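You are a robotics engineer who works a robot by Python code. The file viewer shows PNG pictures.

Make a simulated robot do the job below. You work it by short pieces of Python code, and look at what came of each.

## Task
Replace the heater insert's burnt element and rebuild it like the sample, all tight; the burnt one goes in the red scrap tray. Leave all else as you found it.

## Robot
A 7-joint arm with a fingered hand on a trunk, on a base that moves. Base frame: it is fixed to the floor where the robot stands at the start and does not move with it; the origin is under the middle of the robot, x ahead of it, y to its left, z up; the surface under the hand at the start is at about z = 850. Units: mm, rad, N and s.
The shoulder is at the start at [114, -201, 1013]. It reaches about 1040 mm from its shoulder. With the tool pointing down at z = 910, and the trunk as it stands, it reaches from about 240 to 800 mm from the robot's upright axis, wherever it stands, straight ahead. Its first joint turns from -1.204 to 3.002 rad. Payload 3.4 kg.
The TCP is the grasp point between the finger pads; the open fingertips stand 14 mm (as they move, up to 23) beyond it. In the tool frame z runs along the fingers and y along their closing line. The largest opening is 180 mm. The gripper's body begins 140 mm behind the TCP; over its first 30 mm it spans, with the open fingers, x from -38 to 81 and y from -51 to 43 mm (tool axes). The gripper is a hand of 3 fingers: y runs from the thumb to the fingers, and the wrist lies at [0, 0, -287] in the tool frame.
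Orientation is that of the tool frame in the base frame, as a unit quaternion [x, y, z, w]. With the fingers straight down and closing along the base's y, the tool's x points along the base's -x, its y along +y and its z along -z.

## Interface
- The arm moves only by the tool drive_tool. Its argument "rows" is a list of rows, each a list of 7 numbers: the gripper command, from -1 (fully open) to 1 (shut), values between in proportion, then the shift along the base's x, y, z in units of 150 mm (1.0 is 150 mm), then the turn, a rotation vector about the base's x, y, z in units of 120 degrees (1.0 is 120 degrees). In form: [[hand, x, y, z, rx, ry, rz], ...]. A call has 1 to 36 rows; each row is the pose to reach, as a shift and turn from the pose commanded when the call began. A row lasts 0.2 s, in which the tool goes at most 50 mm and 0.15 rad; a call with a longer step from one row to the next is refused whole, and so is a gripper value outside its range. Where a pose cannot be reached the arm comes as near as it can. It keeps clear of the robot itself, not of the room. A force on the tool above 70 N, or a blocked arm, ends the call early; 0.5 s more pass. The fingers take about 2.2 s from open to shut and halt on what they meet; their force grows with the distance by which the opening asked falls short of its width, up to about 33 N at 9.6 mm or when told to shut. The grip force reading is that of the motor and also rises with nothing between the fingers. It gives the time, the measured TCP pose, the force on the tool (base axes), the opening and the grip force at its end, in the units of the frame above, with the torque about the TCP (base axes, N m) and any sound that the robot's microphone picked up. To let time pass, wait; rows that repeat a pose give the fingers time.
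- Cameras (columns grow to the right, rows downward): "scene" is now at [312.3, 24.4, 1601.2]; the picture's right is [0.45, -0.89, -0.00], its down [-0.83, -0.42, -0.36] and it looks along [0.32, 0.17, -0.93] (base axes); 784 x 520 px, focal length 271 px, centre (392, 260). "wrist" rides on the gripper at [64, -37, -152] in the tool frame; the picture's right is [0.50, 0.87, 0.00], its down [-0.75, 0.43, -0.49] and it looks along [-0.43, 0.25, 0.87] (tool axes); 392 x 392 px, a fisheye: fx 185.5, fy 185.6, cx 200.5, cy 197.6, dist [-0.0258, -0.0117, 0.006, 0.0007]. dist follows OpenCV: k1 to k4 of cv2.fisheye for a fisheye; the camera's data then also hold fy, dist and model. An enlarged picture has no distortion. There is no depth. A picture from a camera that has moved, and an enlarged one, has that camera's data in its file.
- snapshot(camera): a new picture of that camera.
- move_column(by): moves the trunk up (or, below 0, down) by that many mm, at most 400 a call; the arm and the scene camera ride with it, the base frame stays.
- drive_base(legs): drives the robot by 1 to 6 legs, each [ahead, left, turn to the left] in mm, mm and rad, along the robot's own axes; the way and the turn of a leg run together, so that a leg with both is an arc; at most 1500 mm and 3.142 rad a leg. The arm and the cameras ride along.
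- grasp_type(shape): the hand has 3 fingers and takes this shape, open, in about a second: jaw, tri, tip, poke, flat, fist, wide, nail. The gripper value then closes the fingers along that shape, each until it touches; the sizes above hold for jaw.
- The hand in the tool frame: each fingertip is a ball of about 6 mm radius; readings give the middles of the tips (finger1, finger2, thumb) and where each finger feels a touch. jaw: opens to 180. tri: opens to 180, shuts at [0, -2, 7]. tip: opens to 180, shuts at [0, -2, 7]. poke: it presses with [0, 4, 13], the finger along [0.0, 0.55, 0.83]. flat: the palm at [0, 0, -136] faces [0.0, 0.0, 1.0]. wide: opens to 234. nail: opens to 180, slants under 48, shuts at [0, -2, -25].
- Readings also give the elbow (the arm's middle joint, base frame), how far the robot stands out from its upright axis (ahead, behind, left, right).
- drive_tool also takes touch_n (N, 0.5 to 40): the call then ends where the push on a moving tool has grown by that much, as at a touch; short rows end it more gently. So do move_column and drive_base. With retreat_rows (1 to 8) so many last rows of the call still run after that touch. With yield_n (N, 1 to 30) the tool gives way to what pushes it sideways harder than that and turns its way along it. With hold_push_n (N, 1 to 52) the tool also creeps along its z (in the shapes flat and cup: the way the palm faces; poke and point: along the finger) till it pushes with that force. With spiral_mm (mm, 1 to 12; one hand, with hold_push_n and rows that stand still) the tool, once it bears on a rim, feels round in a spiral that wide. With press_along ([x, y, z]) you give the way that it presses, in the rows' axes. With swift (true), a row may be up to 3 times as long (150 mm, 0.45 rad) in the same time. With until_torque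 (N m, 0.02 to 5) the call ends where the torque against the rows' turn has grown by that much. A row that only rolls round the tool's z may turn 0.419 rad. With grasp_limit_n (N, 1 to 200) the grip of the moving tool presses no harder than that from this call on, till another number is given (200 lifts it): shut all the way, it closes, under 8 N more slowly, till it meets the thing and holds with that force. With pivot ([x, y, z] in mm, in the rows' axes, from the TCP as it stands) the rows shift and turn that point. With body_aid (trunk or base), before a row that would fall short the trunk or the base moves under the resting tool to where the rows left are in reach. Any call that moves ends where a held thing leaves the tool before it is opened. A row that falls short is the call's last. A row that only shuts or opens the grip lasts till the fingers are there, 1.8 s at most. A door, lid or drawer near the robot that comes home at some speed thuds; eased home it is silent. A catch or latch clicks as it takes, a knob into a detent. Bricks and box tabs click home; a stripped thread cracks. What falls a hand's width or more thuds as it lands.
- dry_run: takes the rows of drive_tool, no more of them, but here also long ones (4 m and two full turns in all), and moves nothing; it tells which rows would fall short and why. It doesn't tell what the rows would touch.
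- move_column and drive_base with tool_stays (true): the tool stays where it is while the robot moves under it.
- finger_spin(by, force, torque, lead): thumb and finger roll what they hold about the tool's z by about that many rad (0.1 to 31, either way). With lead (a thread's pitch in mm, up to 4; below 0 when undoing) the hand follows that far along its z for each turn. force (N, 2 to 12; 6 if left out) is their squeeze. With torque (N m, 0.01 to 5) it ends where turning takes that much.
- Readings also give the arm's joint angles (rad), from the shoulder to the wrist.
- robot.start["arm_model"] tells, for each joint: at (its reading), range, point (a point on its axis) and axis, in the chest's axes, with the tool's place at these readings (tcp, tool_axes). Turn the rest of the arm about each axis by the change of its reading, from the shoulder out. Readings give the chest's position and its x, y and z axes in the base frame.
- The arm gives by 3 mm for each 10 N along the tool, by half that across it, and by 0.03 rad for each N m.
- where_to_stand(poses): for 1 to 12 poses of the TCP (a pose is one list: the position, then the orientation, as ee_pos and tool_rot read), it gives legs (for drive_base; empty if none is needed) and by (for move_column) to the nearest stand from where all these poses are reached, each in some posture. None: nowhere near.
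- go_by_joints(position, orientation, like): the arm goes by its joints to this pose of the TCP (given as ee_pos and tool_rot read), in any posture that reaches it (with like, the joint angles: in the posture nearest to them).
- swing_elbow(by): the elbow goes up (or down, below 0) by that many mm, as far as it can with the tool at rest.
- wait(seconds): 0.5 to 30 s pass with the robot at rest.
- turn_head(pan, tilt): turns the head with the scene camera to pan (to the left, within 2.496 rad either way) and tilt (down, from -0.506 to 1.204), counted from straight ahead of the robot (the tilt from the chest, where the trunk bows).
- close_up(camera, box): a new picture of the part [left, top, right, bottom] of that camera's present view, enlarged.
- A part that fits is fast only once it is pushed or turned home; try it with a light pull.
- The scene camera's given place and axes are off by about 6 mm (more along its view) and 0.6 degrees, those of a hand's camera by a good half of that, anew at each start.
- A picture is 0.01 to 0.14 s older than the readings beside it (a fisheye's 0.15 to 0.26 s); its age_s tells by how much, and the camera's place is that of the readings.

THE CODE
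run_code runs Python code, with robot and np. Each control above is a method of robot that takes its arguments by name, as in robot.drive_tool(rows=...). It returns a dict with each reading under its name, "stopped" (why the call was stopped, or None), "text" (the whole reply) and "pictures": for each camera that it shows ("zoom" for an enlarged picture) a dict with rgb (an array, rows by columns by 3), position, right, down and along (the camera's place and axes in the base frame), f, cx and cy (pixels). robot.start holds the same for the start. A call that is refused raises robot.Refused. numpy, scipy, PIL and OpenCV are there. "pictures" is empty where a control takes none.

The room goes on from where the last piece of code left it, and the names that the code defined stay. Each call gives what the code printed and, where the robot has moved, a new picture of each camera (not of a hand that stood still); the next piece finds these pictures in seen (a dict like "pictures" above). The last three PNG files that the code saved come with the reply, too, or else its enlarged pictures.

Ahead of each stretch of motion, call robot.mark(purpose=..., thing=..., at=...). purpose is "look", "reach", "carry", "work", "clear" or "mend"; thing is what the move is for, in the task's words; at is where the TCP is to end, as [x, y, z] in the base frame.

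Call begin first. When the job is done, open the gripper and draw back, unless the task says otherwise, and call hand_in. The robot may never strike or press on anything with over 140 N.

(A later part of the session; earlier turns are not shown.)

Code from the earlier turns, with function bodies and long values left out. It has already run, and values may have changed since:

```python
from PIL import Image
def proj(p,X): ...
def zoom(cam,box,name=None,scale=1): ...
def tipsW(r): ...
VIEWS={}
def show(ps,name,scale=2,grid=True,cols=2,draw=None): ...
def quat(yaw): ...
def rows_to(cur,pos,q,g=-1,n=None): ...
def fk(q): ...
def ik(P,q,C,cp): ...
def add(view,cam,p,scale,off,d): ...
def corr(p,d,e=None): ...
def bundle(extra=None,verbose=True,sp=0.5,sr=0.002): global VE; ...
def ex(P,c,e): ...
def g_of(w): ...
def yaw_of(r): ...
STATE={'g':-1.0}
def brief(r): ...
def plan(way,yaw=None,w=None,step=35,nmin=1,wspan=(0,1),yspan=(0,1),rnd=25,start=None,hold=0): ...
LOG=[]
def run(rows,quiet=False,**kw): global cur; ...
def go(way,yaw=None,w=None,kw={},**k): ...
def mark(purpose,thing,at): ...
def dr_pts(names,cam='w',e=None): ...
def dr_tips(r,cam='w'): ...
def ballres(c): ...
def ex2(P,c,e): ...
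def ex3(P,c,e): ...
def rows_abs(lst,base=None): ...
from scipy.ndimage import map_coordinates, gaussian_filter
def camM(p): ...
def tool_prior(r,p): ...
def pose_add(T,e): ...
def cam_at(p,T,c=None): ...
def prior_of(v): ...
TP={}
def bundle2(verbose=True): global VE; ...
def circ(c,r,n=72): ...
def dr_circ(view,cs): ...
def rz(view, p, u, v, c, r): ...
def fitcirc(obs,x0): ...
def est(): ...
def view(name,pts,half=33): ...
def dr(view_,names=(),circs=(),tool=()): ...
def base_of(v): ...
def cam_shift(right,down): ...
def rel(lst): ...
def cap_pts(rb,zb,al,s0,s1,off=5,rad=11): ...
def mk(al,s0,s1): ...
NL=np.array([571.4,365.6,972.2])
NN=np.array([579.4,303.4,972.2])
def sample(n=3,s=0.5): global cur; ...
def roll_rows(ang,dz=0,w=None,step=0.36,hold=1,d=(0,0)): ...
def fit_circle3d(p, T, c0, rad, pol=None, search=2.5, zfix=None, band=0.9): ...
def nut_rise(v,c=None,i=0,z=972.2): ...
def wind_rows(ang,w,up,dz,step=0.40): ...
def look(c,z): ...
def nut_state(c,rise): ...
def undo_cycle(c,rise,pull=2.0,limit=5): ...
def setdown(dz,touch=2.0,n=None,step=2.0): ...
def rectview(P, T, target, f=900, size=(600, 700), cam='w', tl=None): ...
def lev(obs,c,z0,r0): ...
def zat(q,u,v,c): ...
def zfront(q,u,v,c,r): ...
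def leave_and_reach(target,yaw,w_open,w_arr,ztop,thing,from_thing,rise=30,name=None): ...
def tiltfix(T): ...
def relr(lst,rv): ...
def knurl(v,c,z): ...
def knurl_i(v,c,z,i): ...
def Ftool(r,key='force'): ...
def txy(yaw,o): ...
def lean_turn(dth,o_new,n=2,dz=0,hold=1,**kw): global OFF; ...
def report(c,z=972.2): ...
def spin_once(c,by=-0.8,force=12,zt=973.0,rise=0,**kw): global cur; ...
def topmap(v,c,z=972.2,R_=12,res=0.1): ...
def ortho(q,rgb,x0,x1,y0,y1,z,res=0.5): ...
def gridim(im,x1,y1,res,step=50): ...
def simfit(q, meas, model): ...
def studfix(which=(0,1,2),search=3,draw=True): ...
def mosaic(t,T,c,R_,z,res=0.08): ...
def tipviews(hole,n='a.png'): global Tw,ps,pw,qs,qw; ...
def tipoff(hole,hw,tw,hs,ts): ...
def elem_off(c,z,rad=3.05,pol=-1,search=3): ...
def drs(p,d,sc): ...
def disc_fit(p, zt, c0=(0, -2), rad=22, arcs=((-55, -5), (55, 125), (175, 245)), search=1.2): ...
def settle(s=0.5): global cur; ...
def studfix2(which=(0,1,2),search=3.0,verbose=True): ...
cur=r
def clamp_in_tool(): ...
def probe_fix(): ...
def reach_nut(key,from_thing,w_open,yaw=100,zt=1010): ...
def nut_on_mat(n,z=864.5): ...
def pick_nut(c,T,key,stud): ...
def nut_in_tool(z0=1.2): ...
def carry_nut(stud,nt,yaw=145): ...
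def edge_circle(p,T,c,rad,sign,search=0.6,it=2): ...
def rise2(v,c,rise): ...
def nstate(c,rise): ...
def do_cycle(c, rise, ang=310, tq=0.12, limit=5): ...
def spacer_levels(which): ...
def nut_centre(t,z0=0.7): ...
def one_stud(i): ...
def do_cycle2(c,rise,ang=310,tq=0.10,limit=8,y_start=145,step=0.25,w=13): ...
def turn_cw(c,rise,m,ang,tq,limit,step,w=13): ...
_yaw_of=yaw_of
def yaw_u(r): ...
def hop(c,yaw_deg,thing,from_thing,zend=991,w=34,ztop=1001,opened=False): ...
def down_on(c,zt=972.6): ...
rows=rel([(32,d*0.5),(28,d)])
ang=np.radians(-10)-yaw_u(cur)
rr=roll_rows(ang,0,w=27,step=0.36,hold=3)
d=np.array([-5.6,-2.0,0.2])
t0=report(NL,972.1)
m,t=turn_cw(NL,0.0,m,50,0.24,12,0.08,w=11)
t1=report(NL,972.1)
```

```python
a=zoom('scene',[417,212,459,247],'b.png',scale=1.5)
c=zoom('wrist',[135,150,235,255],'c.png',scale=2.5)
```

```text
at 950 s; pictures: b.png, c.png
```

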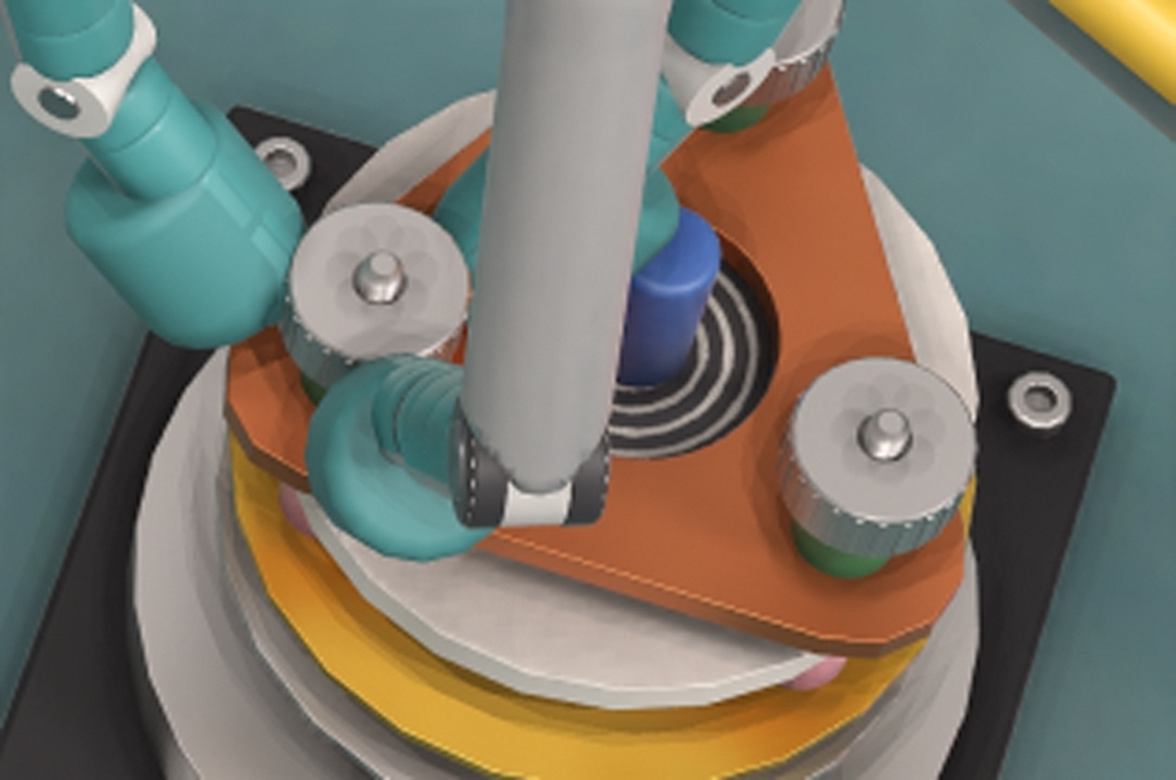

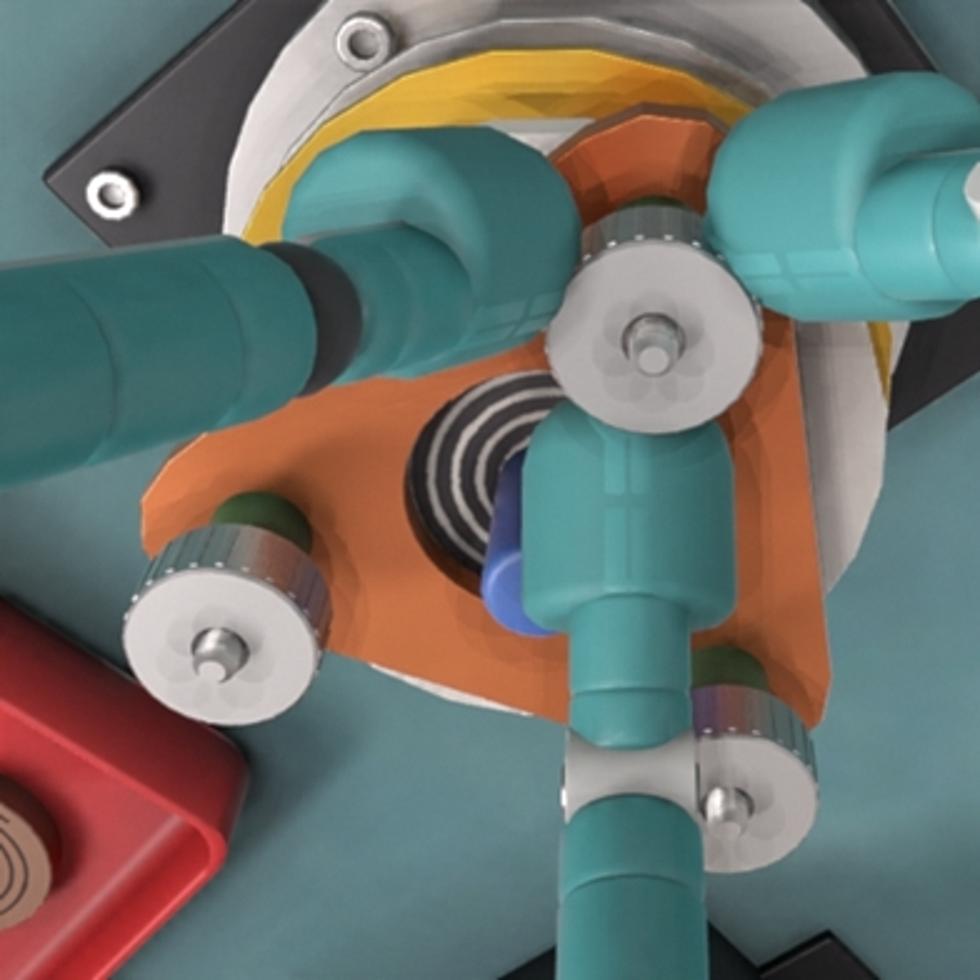

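```python
import glob, os, json
fs=sorted(glob.glob('*zoom*'))
print(len(fs), fs[:6], fs[-4:])
print([ (k, round(VIEWS[k]['r']['t']), np.round(VIEWS[k]['r']['ee_pos']).tolist(), round(np.degrees(yaw_of(VIEWS[k]['r'])))) for k in list(VIEWS)[:70]])
```

```text
0 [] []
[('w0', 0, [587.0, 147.0, 1091.0], 0), ('s0', 0, [587.0, 147.0, 1091.0], 0), ('w1', 3, [522.0, 417.0, 1092.0], 0), ('s1', 3, [522.0, 417.0, 1092.0], 0), ('w2', 7, [568.0, 366.0, 1016.0], -22), ('w3', 10, [570.0, 366.0, 983.0], -23), ('s3', 10, [570.0, 366.0, 983.0], -23), ('w4', 12, [572.0, 367.0, 973.0], -23), ('w5', 13, [571.0, 365.0, 974.0], -23), ('w6', 53, [573.0, 360.0, 988.0], 19), ('s4', 53, [573.0, 360.0, 988.0], 19), ('w7', 56, [593.0, 336.0, 969.0], 37), ('s5', 64, [592.0, 334.0, 989.0], 37), ('w8', 59, [594.0, 336.0, 978.0], 37), ('w9', 60, [594.0, 336.0, 964.0], 37), ('w10', 62, [593.0, 335.0, 966.0], 37), ('w11', 64, [592.0, 334.0, 989.0], 37), ('w12', 66, [594.0, 336.0, 967.0], 37), ('w13', 68, [594.0, 335.0, 973.0], 37), ('w14', 69, [595.0, 337.0, 985.0], 37), ('w15', 74, [592.0, 335.0, 1007.0], 38), ('w16', 78, [593.0, 334.0, 930.0], 37), ('w17', 79, [593.0, 336.0, 932.0], 37), ('w18', 81, [592.0, 335.0, 945.0], 37), ('w19', 84, [592.0, 335.0, 934.0], 37), ('w20', 85, [592.0, 336.0, 938.0], 37), ('w21', 86, [592.0, 335.0, 942.0], 37), ('w22', 87, [593.0, 335.0, 944.0], 37), ('w23', 89, [593.0, 335.0, 934.0], 38), ('w24', 90, [593.0, 335.0, 941.0], 38), ('w25', 99, [571.0, 365.0, 998.0], -143), ('w26', 99, [571.0, 365.0, 998.0], -143), ('w27', 102, [573.0, 366.0, 983.0], -143), ('w28', 104, [571.0, 367.0, 974.0], -143), ('w29', 106, [572.0, 367.0, 975.0], -143), ('w30', 109, [573.0, 365.0, 976.0], -143), ('w31', 114, [571.0, 367.0, 972.0], -143), ('w32', 117, [572.0, 366.0, 972.0], 97), ('w33',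 119, [571.0, 366.0, 974.0], 145), ('w34', 125, [572.0, 365.0, 972.0], -143), ('w35', 128, [571.0, 365.0, 971.0], -110), ('w36', 132, [573.0, 366.0, 973.0], 145), ('w37', 133, [573.0, 367.0, 973.0], 145), ('w38', 134, [572.0, 366.0, 976.0], 145), ('w39', 139, [571.0, 365.0, 974.0], -165), ('w40', 145, [571.0, 366.0, 975.0], 145), ('w101', 150, [571.0, 367.0, 974.0], -165), ('w102', 155, [572.0, 366.0, 976.0], 145), ('w103', 160, [572.0, 366.0, 975.0], -165), ('w104', 165, [572.0, 366.0, 978.0], 145), ('w105', 170, [572.0, 367.0, 977.0], -165), ('w106', 175, [572.0, 366.0, 979.0], 145), ('w107', 177, [571.0, 367.0, 1010.0], 145), ('w108', 184, [479.0, 386.0, 867.0], 10), ('wside', 184, [479.0, 386.0, 867.0], 10), ('wside2', 184, [479.0, 386.0, 867.0], 10), ('w109', 193, [578.0, 302.0, 969.0], -143), ('w110', 195, [581.0, 303.0, 974.0], -143), ('w111', 196, [581.0, 304.0, 974.0], -133), ('w112', 198, [581.0, 306.0, 975.0], -123), ('w113', 199, [581.0, 304.0, 974.0], -113), ('w114', 200, [582.0, 304.0, 974.0], -103), ('w115', 201, [580.0, 306.0, 975.0], -93), ('w116', 202, [580.0, 306.0, 976.0], -83), ('w117', 203, [579.0, 306.0, 975.0], -73), ('w118', 206, [580.0, 304.0, 975.0], 145), ('w119', 211, [580.0, 304.0, 975.0], -165), ('w120', 216, [580.0, 304.0, 976.0], 145), ('w121', 221, [580.0, 303.0, 974.0], -165), ('w122', 226, [581.0, 304.0, 976.0], 145)]
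at 950 s; pictures: none, as the robot has not moved
```

```python
for r in LOG:
    t=r['t']
    if t<55 or 97<t<140 or 190<t<212 or 235<t<330:
        print(round(t,1),np.round(r['ee_pos'],0).tolist(),'yaw %.0f'%np.degrees(yaw_of(r)),'Tz',r['wrist_torque'][2],'F',r['force'],'gf',r['gripper_force'],'w',r['width'],(r['stopped'] or '')[:50])
```

```text
6.7 [568.0, 366.0, 1016.0] yaw -22 Tz 0.03 F [-0.4, 0.7, -0.3] gf 0.0 w 37.2 
8.2 [568.0, 366.0, 982.0] yaw -22 Tz 0.0 F [-1.1, -1.3, 11.3] gf 0.1 w 25.3 
9.8 [570.0, 366.0, 983.0] yaw -23 Tz 0.02 F [0.9, 0.4, 10.9] gf 2.9 w 13.4 
11.5 [572.0, 367.0, 973.0] yaw -23 Tz 0.01 F [-0.5, 0.2, 0.6] gf 0.0 w 34.6 
12.9 [571.0, 365.0, 974.0] yaw -23 Tz -0.01 F [1.2, -0.5, -0.6] gf 5.2 w 19.4 
53.0 [573.0, 360.0, 988.0] yaw 19 Tz 0.01 F [-0.2, 0.1, 0.4] gf 7.6 w 1.5 the grip shut on nothing
99.1 [571.0, 365.0, 998.0] yaw -143 Tz 0.01 F [0.3, -0.5, -0.1] gf 0.0 w 35.2 
101.9 [573.0, 366.0, 983.0] yaw -143 Tz -0.04 F [-0.7, -1.0, 16.3] gf 5.3 w 15.7 
103.7 [571.0, 367.0, 974.0] yaw -143 Tz -0.04 F [0.0, -0.3, 0.8] gf 0.1 w 36.0 
105.6 [572.0, 367.0, 974.0] yaw -143 Tz 0.02 F [-1.2, -2.8, 10.1] gf 18.1 w 20.3 
107.2 [573.0, 365.0, 976.0] yaw -143 Tz 0.08 F [-0.9, -2.4, 18.0] gf 4.7 w 18.9 
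111.1 [572.0, 366.0, 972.0] yaw -143 Tz -0.01 F [-0.7, 0.1, -0.3] gf 0.0 w 27.6 
112.1 [573.0, 367.0, 974.0] yaw -143 Tz 0.0 F [0.8, -1.4, 4.8] gf 2.0 w 17.8 
116.9 [572.0, 366.0, 972.0] yaw 97 Tz -0.04 F [0.1, 0.5, -0.7] gf 1.6 w 19.1 
118.7 [571.0, 366.0, 974.0] yaw 145 Tz -0.03 F [-0.5, 0.4, -2.6] gf 2.3 w 18.7 
122.8 [572.0, 365.0, 972.0] yaw -143 Tz 0.04 F [-0.2, 0.2, 0.9] gf 1.9 w 17.8 
123.9 [572.0, 365.0, 972.0] yaw -143 Tz 0.02 F [-1.3, -0.5, -0.3] gf 5.2 w 17.5 
126.0 [572.0, 366.0, 972.0] yaw -132 Tz -0.06 F [-3.1, -0.5, -1.0] gf 7.0 w 17.8 
127.0 [572.0, 365.0, 972.0] yaw -121 Tz -0.11 F [-2.9, -0.1, -0.6] gf 6.7 w 18.1 
128.0 [571.0, 365.0, 971.0] yaw -110 Tz -0.08 F [-1.8, -1.5, -0.7] gf 7.4 w 18.7 
131.8 [573.0, 366.0, 973.0] yaw 145 Tz 0.01 F [1.2, 0.4, 0.3] gf 1.1 w 13.8 
134.3 [572.0, 366.0, 976.0] yaw 145 Tz 0.03 F [1.1, 0.2, -0.5] gf 0.6 w 13.9 
138.9 [571.0, 365.0, 974.0] yaw -165 Tz 0.0 F [0.4, -0.5, -0.6] gf 0.1 w 27.7 
139.9 [571.0, 365.0, 973.0] yaw -165 Tz 0.03 F [1.1, -0.7, -0.7] gf 3.8 w 20.5 
192.6 [578.0, 302.0, 969.0] yaw -143 Tz 0.03 F [0.2, -0.2, 1.1] gf 0.0 w 35.4 
194.6 [581.0, 304.0, 974.0] yaw -143 Tz 0.01 F [0.5, 0.4, 0.3] gf 8.5 w 18.4 
196.3 [581.0, 304.0, 974.0] yaw -133 Tz -0.07 F [1.3, 3.4, -0.1] gf 8.1 w 18.6 
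197.5 [581.0, 306.0, 975.0] yaw -123 Tz -0.14 F [-0.7, 1.9, 0.4] gf 7.6 w 18.7 
198.6 [581.0, 304.0, 974.0] yaw -113 Tz -0.17 F [-2.3, -1.7, -0.1] gf 8.1 w 19.4 
199.6 [582.0, 304.0, 974.0] yaw -103 Tz -0.19 F [-3.3, -3.2, 0.1] gf 8.2 w 18.9 
201.0 [580.0, 306.0, 975.0] yaw -93 Tz -0.02 F [1.6, 3.3, 0.7] gf 7.8 w 19.0 
202.1 [580.0, 306.0, 976.0] yaw -83 Tz 0.0 F [-1.7, 5.3, -0.3] gf 7.5 w 19.3 
203.3 [579.0, 306.0, 975.0] yaw -73 Tz -0.03 F [-2.9, 2.7, 0.0] gf 7.6 w 19.8 
206.5 [580.0, 304.0, 975.0] yaw 145 Tz -0.08 F [0.7, 0.6, 0.0] gf 5.0 w 19.9 
211.3 [580.0, 304.0, 975.0] yaw -165 Tz 0.0 F [0.4, 0.5, 0.1] gf 0.1 w 27.1 
236.0 [580.0, 304.0, 974.0] yaw -122 Tz -0.04 F [-2.5, 2.7, 0.6] gf 13.9 w 19.0 
237.3 [579.0, 303.0, 974.0] yaw -113 Tz -0.17 F [-3.4, -1.9, 0.0] gf 14.4 w 18.2 
238.7 [580.0, 310.0, 976.0] yaw -103 Tz -0.01 F [1.6, 12.9, 0.5] gf 3.2 w 8.2 
240.1 [580.0, 309.0, 975.0] yaw -92 Tz 0.06 F [0.4, 10.9, 3.2] gf 0.8 w 8.9 
242.3 [579.0, 305.0, 988.0] yaw -93 Tz 0.0 F [0.3, -0.7, 0.7] gf 0.0 w 34.3 
244.3 [580.0, 304.0, 972.0] yaw -142 Tz 0.0 F [0.1, -0.7, 0.1] gf 0.0 w 34.3 
245.9 [580.0, 303.0, 974.0] yaw -142 Tz 0.01 F [1.7, -0.5, -0.6] gf 11.5 w 24.3 
246.8 [581.0, 303.0, 973.0] yaw -142 Tz -0.02 F [-1.7, 2.9, -0.4] gf 11.1 w 24.4 
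247.8 [582.0, 303.0, 974.0] yaw -133 Tz -0.09 F [-0.8, 4.8, -0.4] gf 7.2 w 25.7 
248.7 [582.0, 300.0, 974.0] yaw -125 Tz -0.03 F [-3.2, 4.1, 0.1] gf 6.8 w 24.9 
249.7 [584.0, 299.0, 974.0] yaw -115 Tz -0.01 F [-1.1, 5.1, 0.2] gf 7.2 w 25.8 
250.9 [586.0, 300.0, 974.0] yaw -107 Tz -0.05 F [-3.4, 6.4, -0.2] gf 7.1 w 27.3 
252.5 [579.0, 303.0, 972.0] yaw -143 Tz 0.03 F [0.5, -3.1, 0.7] gf 0.0 w 27.7 
253.1 [579.0, 305.0, 974.0] yaw -142 Tz -0.03 F [0.4, -0.4, 0.4] gf 0.1 w 24.4 
259.9 [580.0, 304.0, 974.0] yaw -97 Tz -0.01 F [0.6, -0.4, 0.2] gf 0.1 w 26.0 
261.2 [578.0, 305.0, 973.0] yaw -97 Tz 0.01 F [1.2, 0.0, 0.5] gf 5.3 w 18.5 
262.9 [578.0, 305.0, 973.0] yaw -86 Tz -0.07 F [0.0, 1.0, -0.3] gf 6.3 w 19.1 
264.1 [578.0, 305.0, 973.0] yaw -75 Tz -0.15 F [-1.4, 0.4, 0.0] gf 7.8 w 19.2 
265.1 [579.0, 303.0, 973.0] yaw -64 Tz -0.16 F [-0.4, -2.5, 0.7] gf 8.0 w 20.1 
265.9 [579.0, 304.0, 973.0] yaw -55 Tz -0.18 F [1.4, -3.9, -0.2] gf 8.3 w 19.9 
266.9 [578.0, 306.0, 974.0] yaw -46 Tz 0.07 F [-0.6, 1.2, 2.0] gf 8.0 w 15.9 
268.2 [579.0, 305.0, 973.0] yaw -46 Tz -0.01 F [1.0, -0.3, -0.8] gf 0.1 w 30.6 
269.2 [580.0, 305.0, 973.0] yaw -46 Tz 0.0 F [-0.1, 0.0, 0.3] gf 0.1 w 24.0 
275.9 [579.0, 302.0, 973.0] yaw 0 Tz -0.04 F [-0.3, -0.6, 0.6] gf 0.0 w 28.0 
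276.7 [579.0, 303.0, 974.0] yaw 0 Tz -0.02 F [0.2, -0.7, -0.1] gf 0.1 w 28.2 
296.6 [578.0, 299.0, 974.0] yaw 0 Tz 0.02 F [-0.6, 0.8, -0.6] gf 0.1 w 23.8 
297.6 [581.0, 303.0, 973.0] yaw 0 Tz -0.01 F [0.6, -1.3, -0.1] gf 0.1 w 27.6 
298.9 [580.0, 305.0, 972.0] yaw 0 Tz 0.01 F [-1.0, 2.6, 0.1] gf 8.2 w 22.8 
301.2 [580.0, 305.0, 973.0] yaw 40 Tz -0.13 F [1.9, 3.1, 0.2] gf 7.8 w 21.8 
303.0 [578.0, 304.0, 973.0] yaw 62 Tz -0.04 F [-7.6, -0.8, -0.2] gf 8.8 w 23.6 
304.4 [577.0, 306.0, 972.0] yaw 62 Tz 0.01 F [-0.8, 1.8, -0.1] gf 0.1 w 24.3 
306.1 [583.0, 303.0, 973.0] yaw 62 Tz -0.01 F [-0.1, 0.2, 0.1] gf 0.1 w 24.9 
306.7 [580.0, 303.0, 972.0] yaw 62 Tz 0.01 F [0.6, 0.0, -0.2] gf 0.0 w 24.6 
321.7 [577.0, 304.0, 972.0] yaw 82 Tz -0.02 F [0.4, -0.1, 0.5] gf 0.0 w 24.4 
324.3 [579.0, 303.0, 973.0] yaw 120 Tz -0.05 F [-1.7, -1.0, -0.3] gf 10.1 w 18.1 
325.4 [579.0, 302.0, 972.0] yaw 145 Tz -0.07 F [1.0, -2.3, 0.9] gf 6.5 w 19.2
at 950 s; pictures: none, as the robot has not moved
```

```python
run(wind_rows(np.radians(10)-yaw_u(cur),27,0.2,-0.3)+[], quiet=False)
settle(0.5)
m,t0=nstate(NL,-0.2); print(m)
t0=report(NL,972.0)
assert np.linalg.norm(m['off'])<2.2
m,t=turn_cw(NL,0.0,m,130,0.15,9,0.12,w=13)
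t1=report(NL,971.8)
show(t0+t1,'a.png',scale=1,grid=False)
```

```text
t 956.5 pos [571.6, 365.8, 971.9] yaw 10.2 tilt [-1.6 -4.2] F [0.2, 0.1, 0.1] T [-0.02, -0.02, -0.01] w 26.9 gf 0.1 stop None
    fingertips: [[16.8, 10.6, 6.0], [-16.8, 11.0, 6.7], [0.7, -20.5, 6.6]]
    joints allow a turn about the tool's z of: [3.84, -2.618]
{'rise': -0.64, 'side': 0.03, 'r': (10.85, 1.48), 'e': (0.08, 0.01), 'off': array([-0.44, -0.93]), 'z': 971.8, 'v': 'w379'}
yaw 10.1 z 971.9 Tz 0.0 Ft [ 0.3 -0.4  0.6] gf 0.1 w 26.9 knurl 5.9 22.2 [[16.8, 10.6, 6.0], [-16.8, 11.0, 6.7], [0.7, -20.5, 6.6]] [] None
  end: {'rise': -0.67, 'side': -0.0, 'r': (10.9, 1.49), 'e': (0.11, 0.01), 'off': array([-0.4 , -1.03]), 'z': 972.3, 'v': 'w381'} yaw -43 F [1.0, 2.0, 0.0] Tz 0.12 gf 8.5 w 20.4 [[10.4, 7.7, 5.7], [-12.5, 8.1, 7.0], [-0.5, -15.2, 5.2]] stopped in row 13: the torque grew by the amount asked; the commanded pose is now the measured one []
yaw -42.6 z 971.5 Tz 0.12 Ft [ 0.6  2.1 -0. ] gf 8.5 w 20.4 knurl 14.1 20.9 [[10.4, 7.7, 5.7], [-12.5, 8.1, 7.0], [-0.5, -15.2, 5.2]] [] stopped in row 13: the torque grew by the amount asked; the commanded pose is now the measured one
at 963 s; pictures: scene, wrist, a.png
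```

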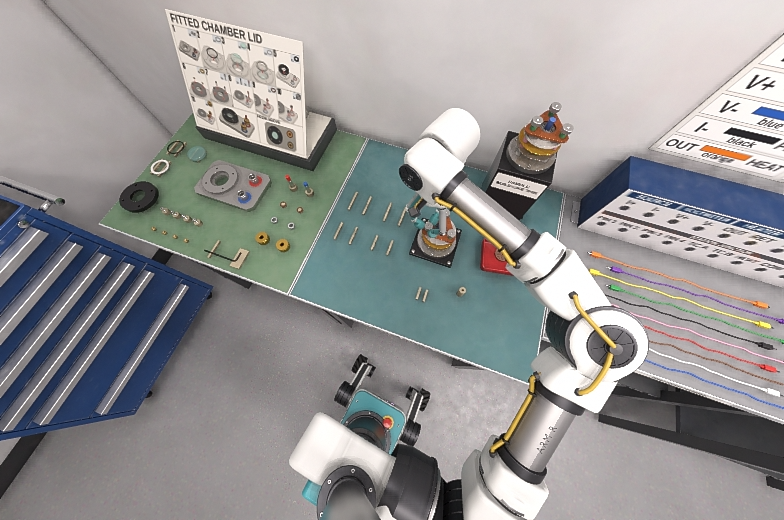

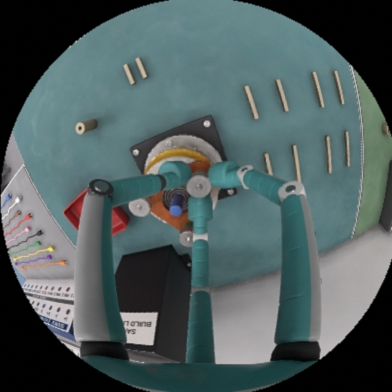

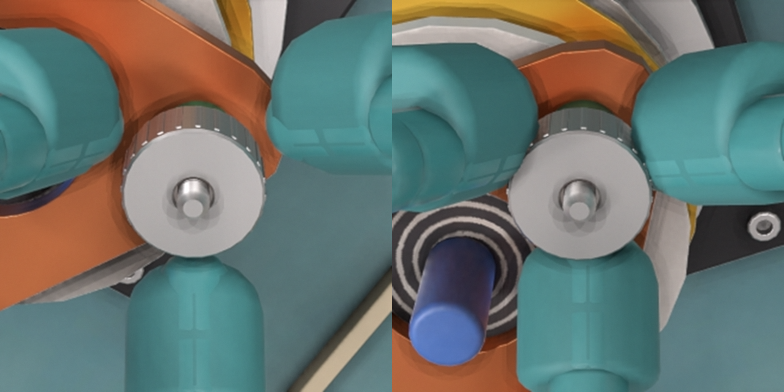

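```python
run(roll_rows(np.radians(-36),-0.05,w=11,hold=3,step=0.06,d=(-0.3,-0.6)),grasp_limit_n=12,until_torque=0.15)
t1=report(NL,971.8)
m,t=nstate(NL,-0.2); print(m)
show(t1,'a.png',scale=1.5,grid=False,cols=1)
```

```text
t 971.6 pos [570.2, 365.4, 972.0] yaw -78.1 tilt [-9.4 -5.2] F [-2.8, -0.2, 0.3] T [0.0, 0.02, 0.11] w 19.5 gf 12.2 stop None
    mean force: [-3.44, -0.65, 0.68]
    fingertips: [[13.8, 4.7, 6.7], [-12.8, 7.2, 6.8], [-0.1, -12.6, 6.0]]
    touch: [[10.0, 4.7, 7.3], [-9.1, 5.0, 6.6], [-1.0, -9.1, 4.9]]
    joints allow a turn about the tool's z of: [2.269, -4.189]
yaw -78.1 z 972.0 Tz 0.11 Ft [ 0.4 -2.8 -0.3] gf 12.2 w 19.5 knurl 11.5 21.4 [[13.8, 4.7, 6.7], [-12.8, 7.2, 6.8], [-0.1, -12.6, 6.0]] [] None
{'rise': -0.37, 'side': 0.06, 'r': (10.78, 1.48), 'e': (0.11, 0.01), 'off': array([0.54, 0.29]), 'z': 971.8, 'v': 'w384'}
at 972 s; pictures: scene, wrist, a.png
```

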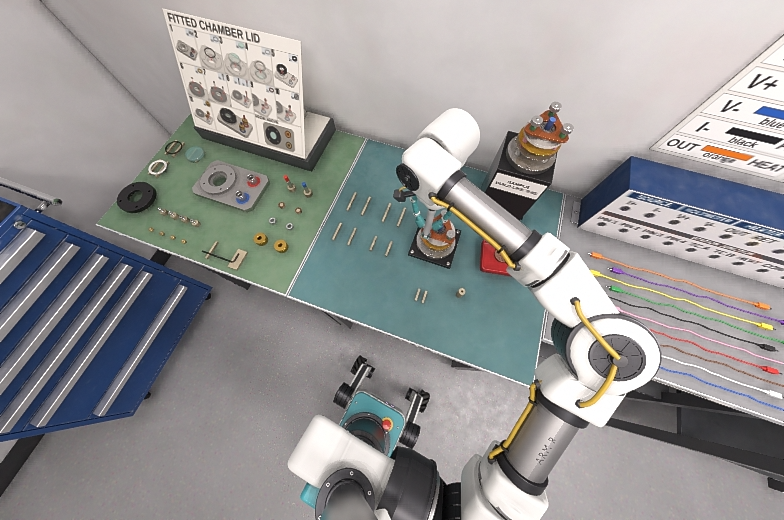

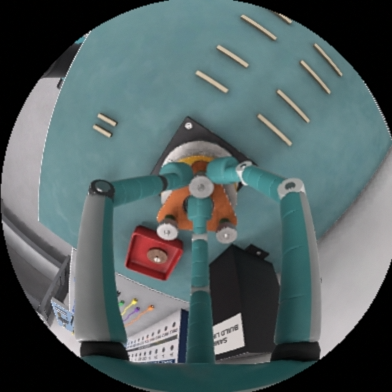

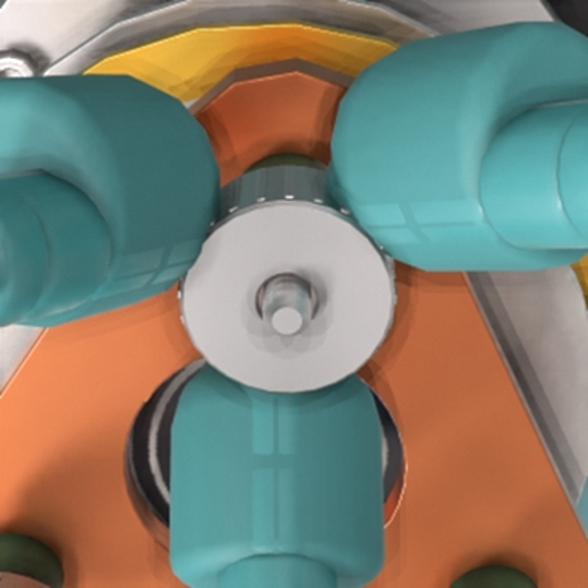

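```python
run(roll_rows(np.radians(-55),-0.1,w=11,hold=2,step=0.10,d=(0.2,0.1)),grasp_limit_n=12,until_torque=0.14)
t1=report(NL,971.7)
ts=[]
for nm,c_ in (('L',NL),('N',NN)):
    m_,t_=nstate(c_,-0.2); print(nm,m_); ts+=t_
show(ts,'a.png',scale=1.2,grid=False)
```

```text
t 979.3 pos [569.8, 366.1, 970.8] yaw -133.0 tilt [-14.   7.] F [-2.1, 4.8, -1.2] T [-0.04, -0.02, 0.18] w 17.9 gf 11.8 stop None
    mean force: [-1.28, 4.41, -0.19]
    fingertips: [[11.8, -5.1, 4.8], [-12.5, 9.7, 6.9], [-0.2, -12.4, 4.8]]
    touch: [[9.6, -2.1, 4.8], [-10.2, 7.3, 7.3], [0.2, -8.7, 5.1]]
    joints allow a turn about the tool's z of: [1.396, -5.061]
yaw -133.0 z 970.8 Tz 0.18 Ft [ 2.1 -4.8  1.3] gf 11.8 w 17.9 knurl 4.7 3.2 [[11.8, -5.1, 4.8], [-12.5, 9.7, 6.9], [-0.2, -12.4, 4.8]] [] None
L {'rise': -0.13, 'side': 0.03, 'r': (10.66, 1.49), 'e': (0.03, 0.01), 'off': array([ 1.12, -1.44]), 'z': 971.1, 'v': 'w386'}
N {'rise': 0.28, 'side': 0.03, 'r': (10.76, 1.48), 'e': (0.02, 0.02), 'off': array([  9.16, -63.83]), 'z': 971.2, 'v': 'w387'}
at 981 s; pictures: scene, wrist, a.png
```

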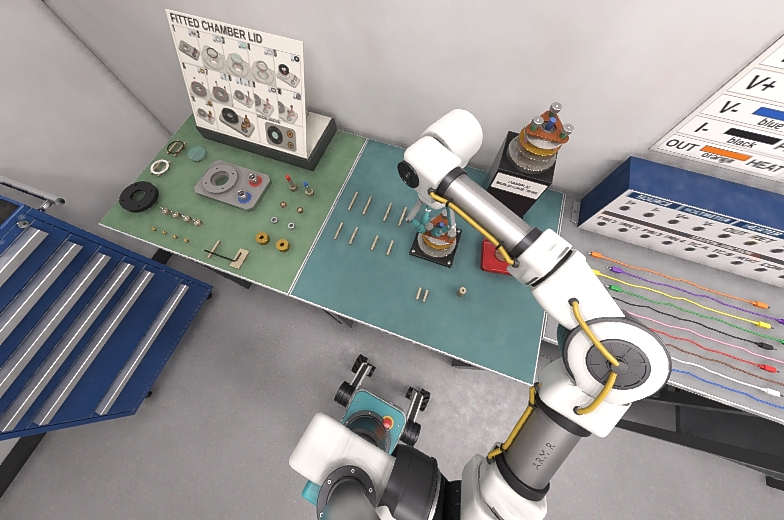

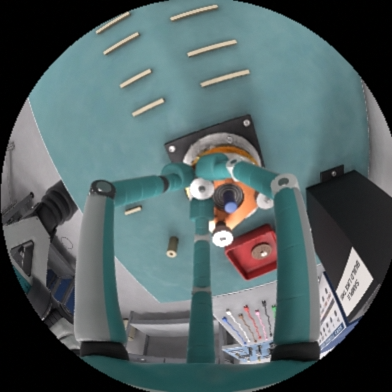

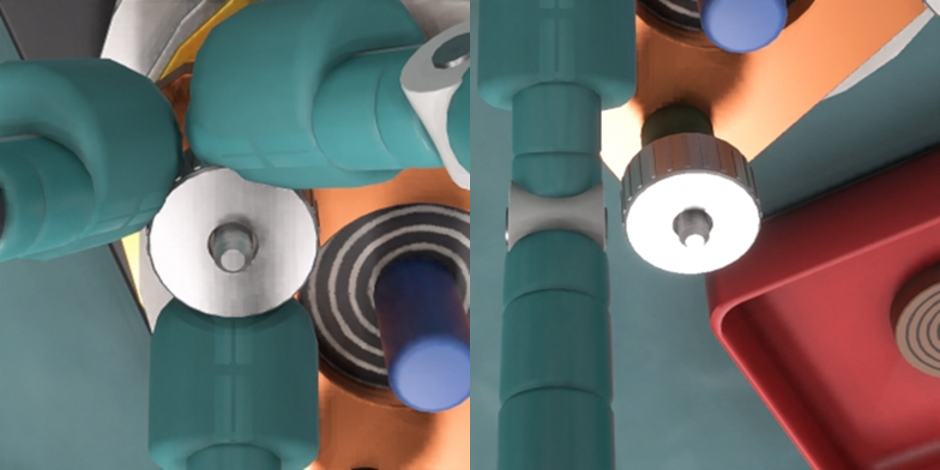

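```python
run(rel([(28,(0,0,0.5)),(28,(0,0,1.0)),(28,(0,0,1.0)),(28,(0,0,1.0))]))
t0=report(NL,972.0)
m,t=nstate(NL,-0.1); print(m)
show(t,'a.png',scale=1.5,grid=False,cols=1)
```

```text
t 986.3 pos [572.1, 365.0, 973.4] yaw -133.3 tilt [-7.9  3.1] F [-0.1, 0.4, -0.1] T [0.0, 0.02, 0.01] w 28.3 gf 0.1 stop None
    mean force: [-0.65, 0.16, -0.24]
    fingertips: [[16.3, -1.6, 5.3], [-15.7, 12.4, 6.1], [0.3, -16.7, 5.0]]
    joints allow a turn about the tool's z of: [1.396, -5.061]
yaw -133.3 z 973.4 Tz 0.01 Ft [ 0.2 -0.3  0.1] gf 0.1 w 28.3 knurl 10.4 10.1 [[16.3, -1.6, 5.3], [-15.7, 12.4, 6.1], [0.3, -16.7, 5.0]] [] None
{'rise': -0.24, 'side': 0.05, 'r': (10.7, 1.49), 'e': (0.04, 0.01), 'off': array([-1.08,  0.41]), 'z': 973.1, 'v': 'w389'}
at 987 s; pictures: scene, wrist, a.png
```

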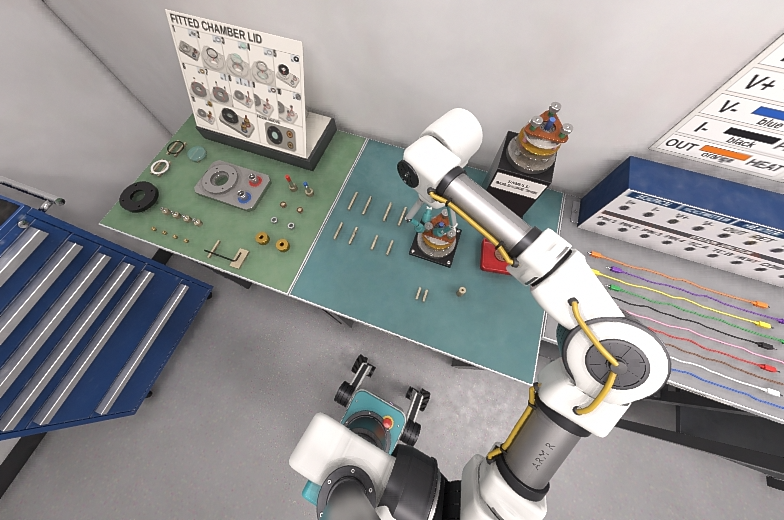

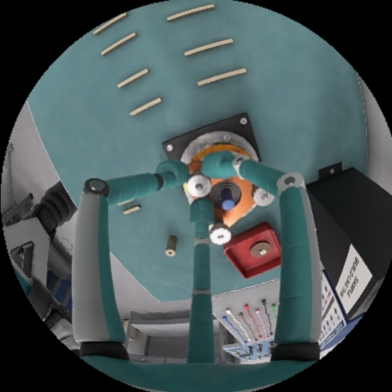

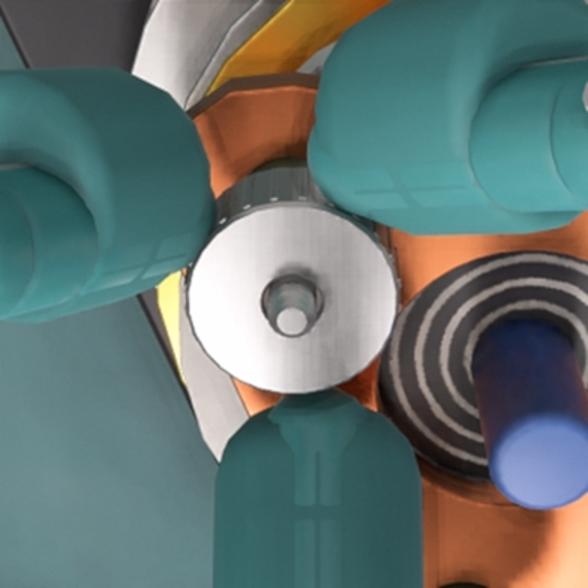

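```python
d=np.array([-0.8,0.3,0])
run(rel([(35,d*.5),(35,d),(25,d),(25,d)]))
m,t=nstate(NL,-0.2); print(m)
t0=report(NL,972.0)
assert np.linalg.norm(m['off'])<1.8 and cur['fingertips'][0][1]>6
mark('work','nut L',[*NL[:2],973.0])
r=robot.finger_spin(by=0.9,force=12,torque=0.3,lead=0.8); cur=r; LOG.append(r); STATE['g']=g_of(r['width'])
brief(r)
t1=report(NL,972.0)
m,t=nstate(NL,-0.2); print(m)
show(t0+t1,'a.png',scale=1.2,grid=False)
```

```text
t 992.4 pos [571.0, 365.5, 973.0] yaw -133.3 tilt [-7.9  3.1] F [0.1, 0.8, -0.1] T [-0.01, -0.02, -0.02] w 25.5 gf 0.0 stop None
    mean force: [0.42, -0.38, 0.05]
    fingertips: [[16.6, 9.7, 7.1], [-17.5, 9.6, 8.1], [0.5, -19.4, 7.3]]
    joints allow a turn about the tool's z of: [1.396, -5.061]
{'rise': -0.28, 'side': 0.03, 'r': (10.72, 1.48), 'e': (0.06, 0.01), 'off': array([-0.26, -0.19]), 'z': 973.0, 'v': 'w390'}
yaw -133.3 z 973.0 Tz -0.02 Ft [ 0.7 -0.5  0.1] gf 0.0 w 25.5 knurl 10.5 13.2 [[16.6, 9.7, 7.1], [-17.5, 9.6, 8.1], [0.5, -19.4, 7.3]] [] None
t 1001.9 pos [571.5, 367.9, 972.7] yaw 175.1 tilt [-9.6  8.4] F [0.3, -0.8, -0.3] T [-0.02, 0.05, 0.02] w 25.2 gf 0.1 stop None
    mean force: [0.34, -0.4, 0.1]
    fingertips: [[17.5, 8.6, 6.8], [-16.4, 9.5, 7.4], [0.5, -19.4, 7.3]]
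    fingers rolled: 0.908
    strokes: 1
yaw 175.1 z 972.7 Tz 0.02 Ft [0.4 0.8 0.3] gf 0.1 w 25.2 knurl 10.3 14.9 [[17.5, 8.6, 6.8], [-16.4, 9.5, 7.4], [0.5, -19.4, 7.3]] [] None
{'rise': -0.23, 'side': -0.0, 'r': (10.69, 1.49), 'e': (0.03, 0.01), 'off': array([ 0.14, -2.33]), 'z': 972.7, 'v': 'w393'}
at 1003 s; pictures: scene, wrist, a.png
```

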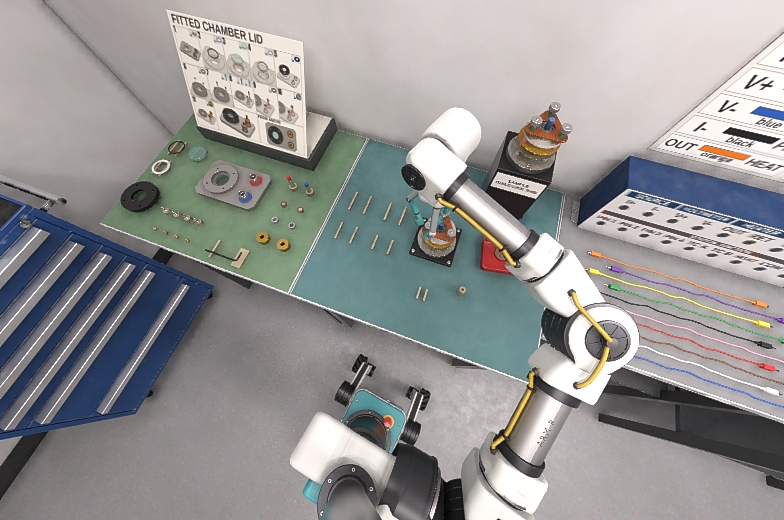

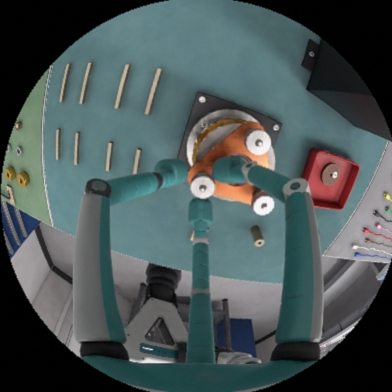

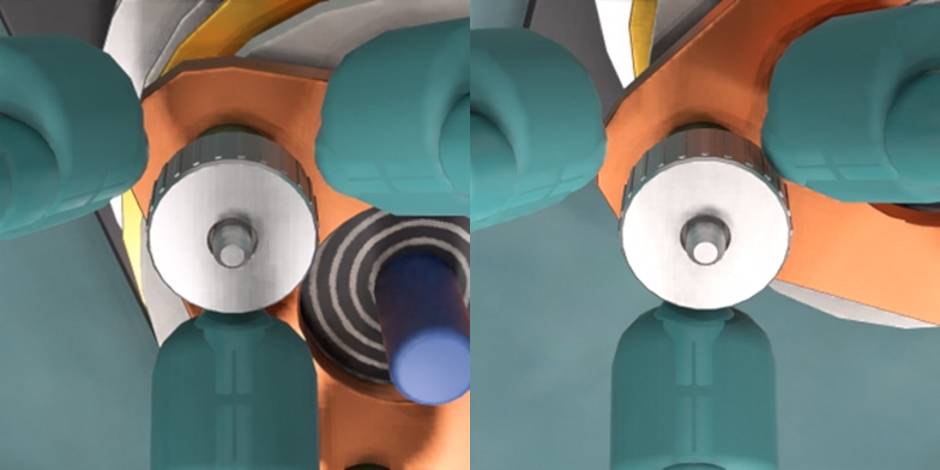

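```python
print(r['text'])
def nut_top(v,c,z,k=0,px=0.12):
    p=VIEWS[v]['tiles'][k]; T=TP[v]; top,r1,_=fit_circle3d(p,T,[*c[:2],z],10.8,search=3.0); q=cam_at(p,T)
    g=np.arange(-12,12,px); X,Y=np.meshgrid(g,-g)
    u=proj(q,np.stack([top[0]+X.ravel(),top[1]+Y.ravel(),0*X.ravel()+z],1))-.5
    I=map_coordinates(p['rgb'].astype(float).mean(2),[u[:,1],u[:,0]],order=1,mode='nearest').reshape(X.shape)
    Rr=np.hypot(X,Y); M=(Rr>4.3)&(Rr<9.8)&(I<252)
    Mf=M.astype(float); lo=gaussian_filter(I*Mf,8)/np.maximum(gaussian_filter(Mf,8),1e-3); H=(I-lo)*Mf
    best=[]
    for a in np.arange(0,180,1.0):
        s=X*np.cos(np.radians(a))+Y*np.sin(np.radians(a)); b=np.round((s[M]+12)/0.2).astype(int)
        n=np.bincount(b); sm=np.bincount(b,H[M]); best.append((sm**2/np.maximum(n,1)).sum()/max(M.sum(),1))
    best=np.array(best); return H,int(best.argmax()),round(float(best.max()/np.median(best)),1)
ims=[]
for v in ['w333','w334','w338','w340','w360','w362','w369','w375','w377','w379','w381','w384','w386','w389','w390','w393']:
    H,a,q_=nut_top(v,NL,972.2); print(v,round(VIEWS[v]['r']['t']),round(np.degrees(yaw_of(VIEWS[v]['r']))),a,q_); ims.append(np.clip(128+H*25,0,255).astype(np.uint8))
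Image.fromarray(np.vstack([np.hstack(ims[i:i+4]) for i in range(0,16,4)])).resize((1200,1200)).save('a.png')
```

```text
t: 1001.9
ee_pos: [571.5, 367.9, 972.7]
tool_rot: [0.999, -0.043, -0.005, -0.004]
force: [0.3, -0.8, -0.3]
mean force: [0.34, -0.4, 0.1]
wrist_torque: [-0.02, 0.05, 0.02]
width: 25.2
gripper_force: 0.1
shape: tip
fingertips: [[17.5, 8.6, 6.8], [-16.4, 9.5, 7.4], [0.5, -19.4, 7.3]]
joint angles: [2.281, 0.12, -1.473, 1.403, 1.962, -1.768, 3.002]
elbow: [396.4, 52.8, 1184.9]
trunk travel left (down, up): [-135.0, 408.0]
robot x, y, heading: [-65.7, 269.8, -0.001]
stands out: [727.0, 269.0, 261.0, 286.0]
chest position: [28.5, 265.3, 1029.5]
chest axes: [[0.9533, 0.0019, -0.3019], [-0.0014, 1.0, 0.0017], [0.3019, -0.0012, 0.9533]]
head pan, tilt: [0.471, 1.201]
fingers rolled: 0.908
strokes: 1
w333 851 -148 177 2.0
w334 851 -148 177 2.0
w338 851 -148 178 2.0
w340 854 172 84 7.5
w360 910 -40 44 1.7
w362 914 -100 69 1.8
w369 930 -170 77 1.4
w375 940 -10 177 1.4
w377 945 -60 31 5.8
w379 957 10 66 1.3
w381 962 -43 46 4.8
w384 972 -78 14 2.4
w386 979 -133 167 2.6
w389 986 -133 167 4.1
w390 992 -133 166 3.3
w393 1002 175 113 2.0
at 1003 s; pictures: a.png
```

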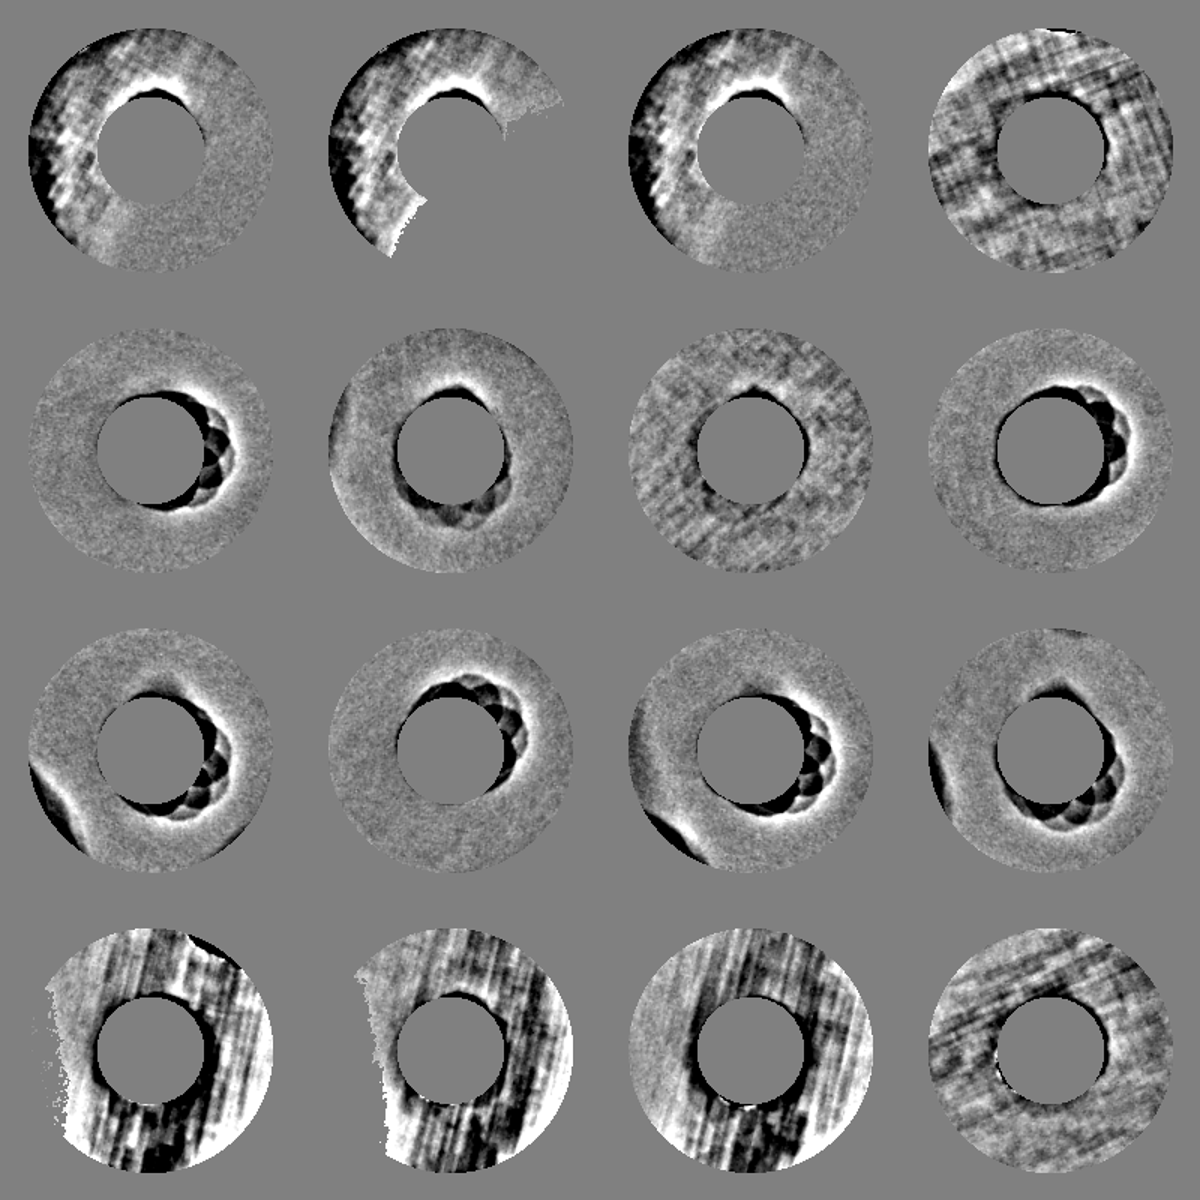

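```python
STATE['g']=g_of(26)
d=np.array([0.1,-1.6,0.2])
rows=rel([(26,d)])
rr=roll_rows(np.radians(-133.3)-yaw_u(cur),0,w=26,step=0.3,hold=3)
for r_ in rr: r_[1]+=d[0]/150; r_[2]+=d[1]/150; r_[3]+=d[2]/150
run(rows+rr)
for i in range(3):
    m,t=nstate(NL,-0.2); print(m)
t0=report(NL,972.0)
H,a,q_=nut_top(m['v'],NL,972.2); H0,a0,_=nut_top('w390',NL,972.2); print(a,a0)
Image.fromarray(np.hstack([np.clip(128+h*15,0,255).astype(np.uint8) for h in (H0,H)])).resize((1000,500)).save('b.png')
show(VIEWS['w390']['tiles']+t,'a.png',scale=1.5,grid=False)
```

```text
Traceback (most recent call last):
  File "code240", line 4, in <module>
    rr=roll_rows(np.radians(-133.3)-yaw_u(cur),0,w=26,step=0.3,hold=3)
                                    ~~~~~^^^^^
  File "code217", line 3, in yaw_u
    y=_yaw_of(r); return y-2*np.pi if (y>np.radians(150) and r["joints allow a turn about the tool's z of"][0]<1.5) else y
                                                             ~^^^^^^^^^^^^^^^^^^^^^^^^^^^^^^^^^^^^^^^^^^^^^
KeyError: "joints allow a turn about the tool's z of"
at 1003 s; pictures: none, as the robot has not moved
```

```python
def yaw_u(r):
    y=_yaw_of(r); return y-2*np.pi if (y>np.radians(148) and r['joint angles'][6]>1.5) else y
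print(np.degrees(yaw_u(cur)))
STATE['g']=g_of(26)
d=np.array([0.1,-1.6,0.2])
rows=rel([(26,d)])
rr=roll_rows(np.radians(-133.3)-yaw_u(cur),0,w=26,step=0.3,hold=3)
for r_ in rr: r_[1]+=d[0]/150; r_[2]+=d[1]/150; r_[3]+=d[2]/150
run(rows+rr)
for i in range(3):
    m,t=nstate(NL,-0.2); print(m)
t0=report(NL,972.0)
H,a,q_=nut_top(m['v'],NL,972.2); H0,a0,_=nut_top('w390',NL,972.2); print(a,a0)
Image.fromarray(np.hstack([np.clip(128+h*15,0,255).astype(np.uint8) for h in (H0,H)])).resize((1000,500)).save('b.png')
show(VIEWS['w390']['tiles']+t,'a.png',scale=1.5,grid=False)
```

```text
-184.92708730719036
t 1004.8 pos [570.5, 367.2, 973.2] yaw -133.2 tilt [-10.   -2.1] F [-0.8, 0.1, -0.3] T [0.0, -0.02, 0.02] w 25.2 gf 0.1 stop None
    mean force: [-0.09, -0.21, -0.1]
    fingertips: [[16.2, 10.6, 6.9], [-15.0, 10.1, 7.2], [0.5, -19.4, 7.3]]
    joints allow a turn about the tool's z of: [1.396, -5.061]
{'rise': -0.26, 'side': 0.04, 'r': (10.69, 1.49), 'e': (0.04, 0.01), 'off': array([ 0.17, -0.71]), 'z': 973.2, 'v': 'w394'}
{'rise': -0.26, 'side': 0.04, 'r': (10.69, 1.49), 'e': (0.04, 0.01), 'off': array([ 0.17, -0.71]), 'z': 973.2, 'v': 'w395'}
{'rise': -0.26, 'side': 0.04, 'r': (10.69, 1.49), 'e': (0.04, 0.01), 'off': array([ 0.17, -0.71]), 'z': 973.2, 'v': 'w396'}
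yaw -133.2 z 973.2 Tz 0.02 Ft [-0.5 -0.6  0.3] gf 0.1 w 25.2 knurl 10.8 10.5 [[16.2, 10.6, 6.9], [-15.0, 10.1, 7.2], [0.5, -19.4, 7.3]] [] None
166 166
at 1005 s; pictures: scene, wrist, b.png, a.png
```

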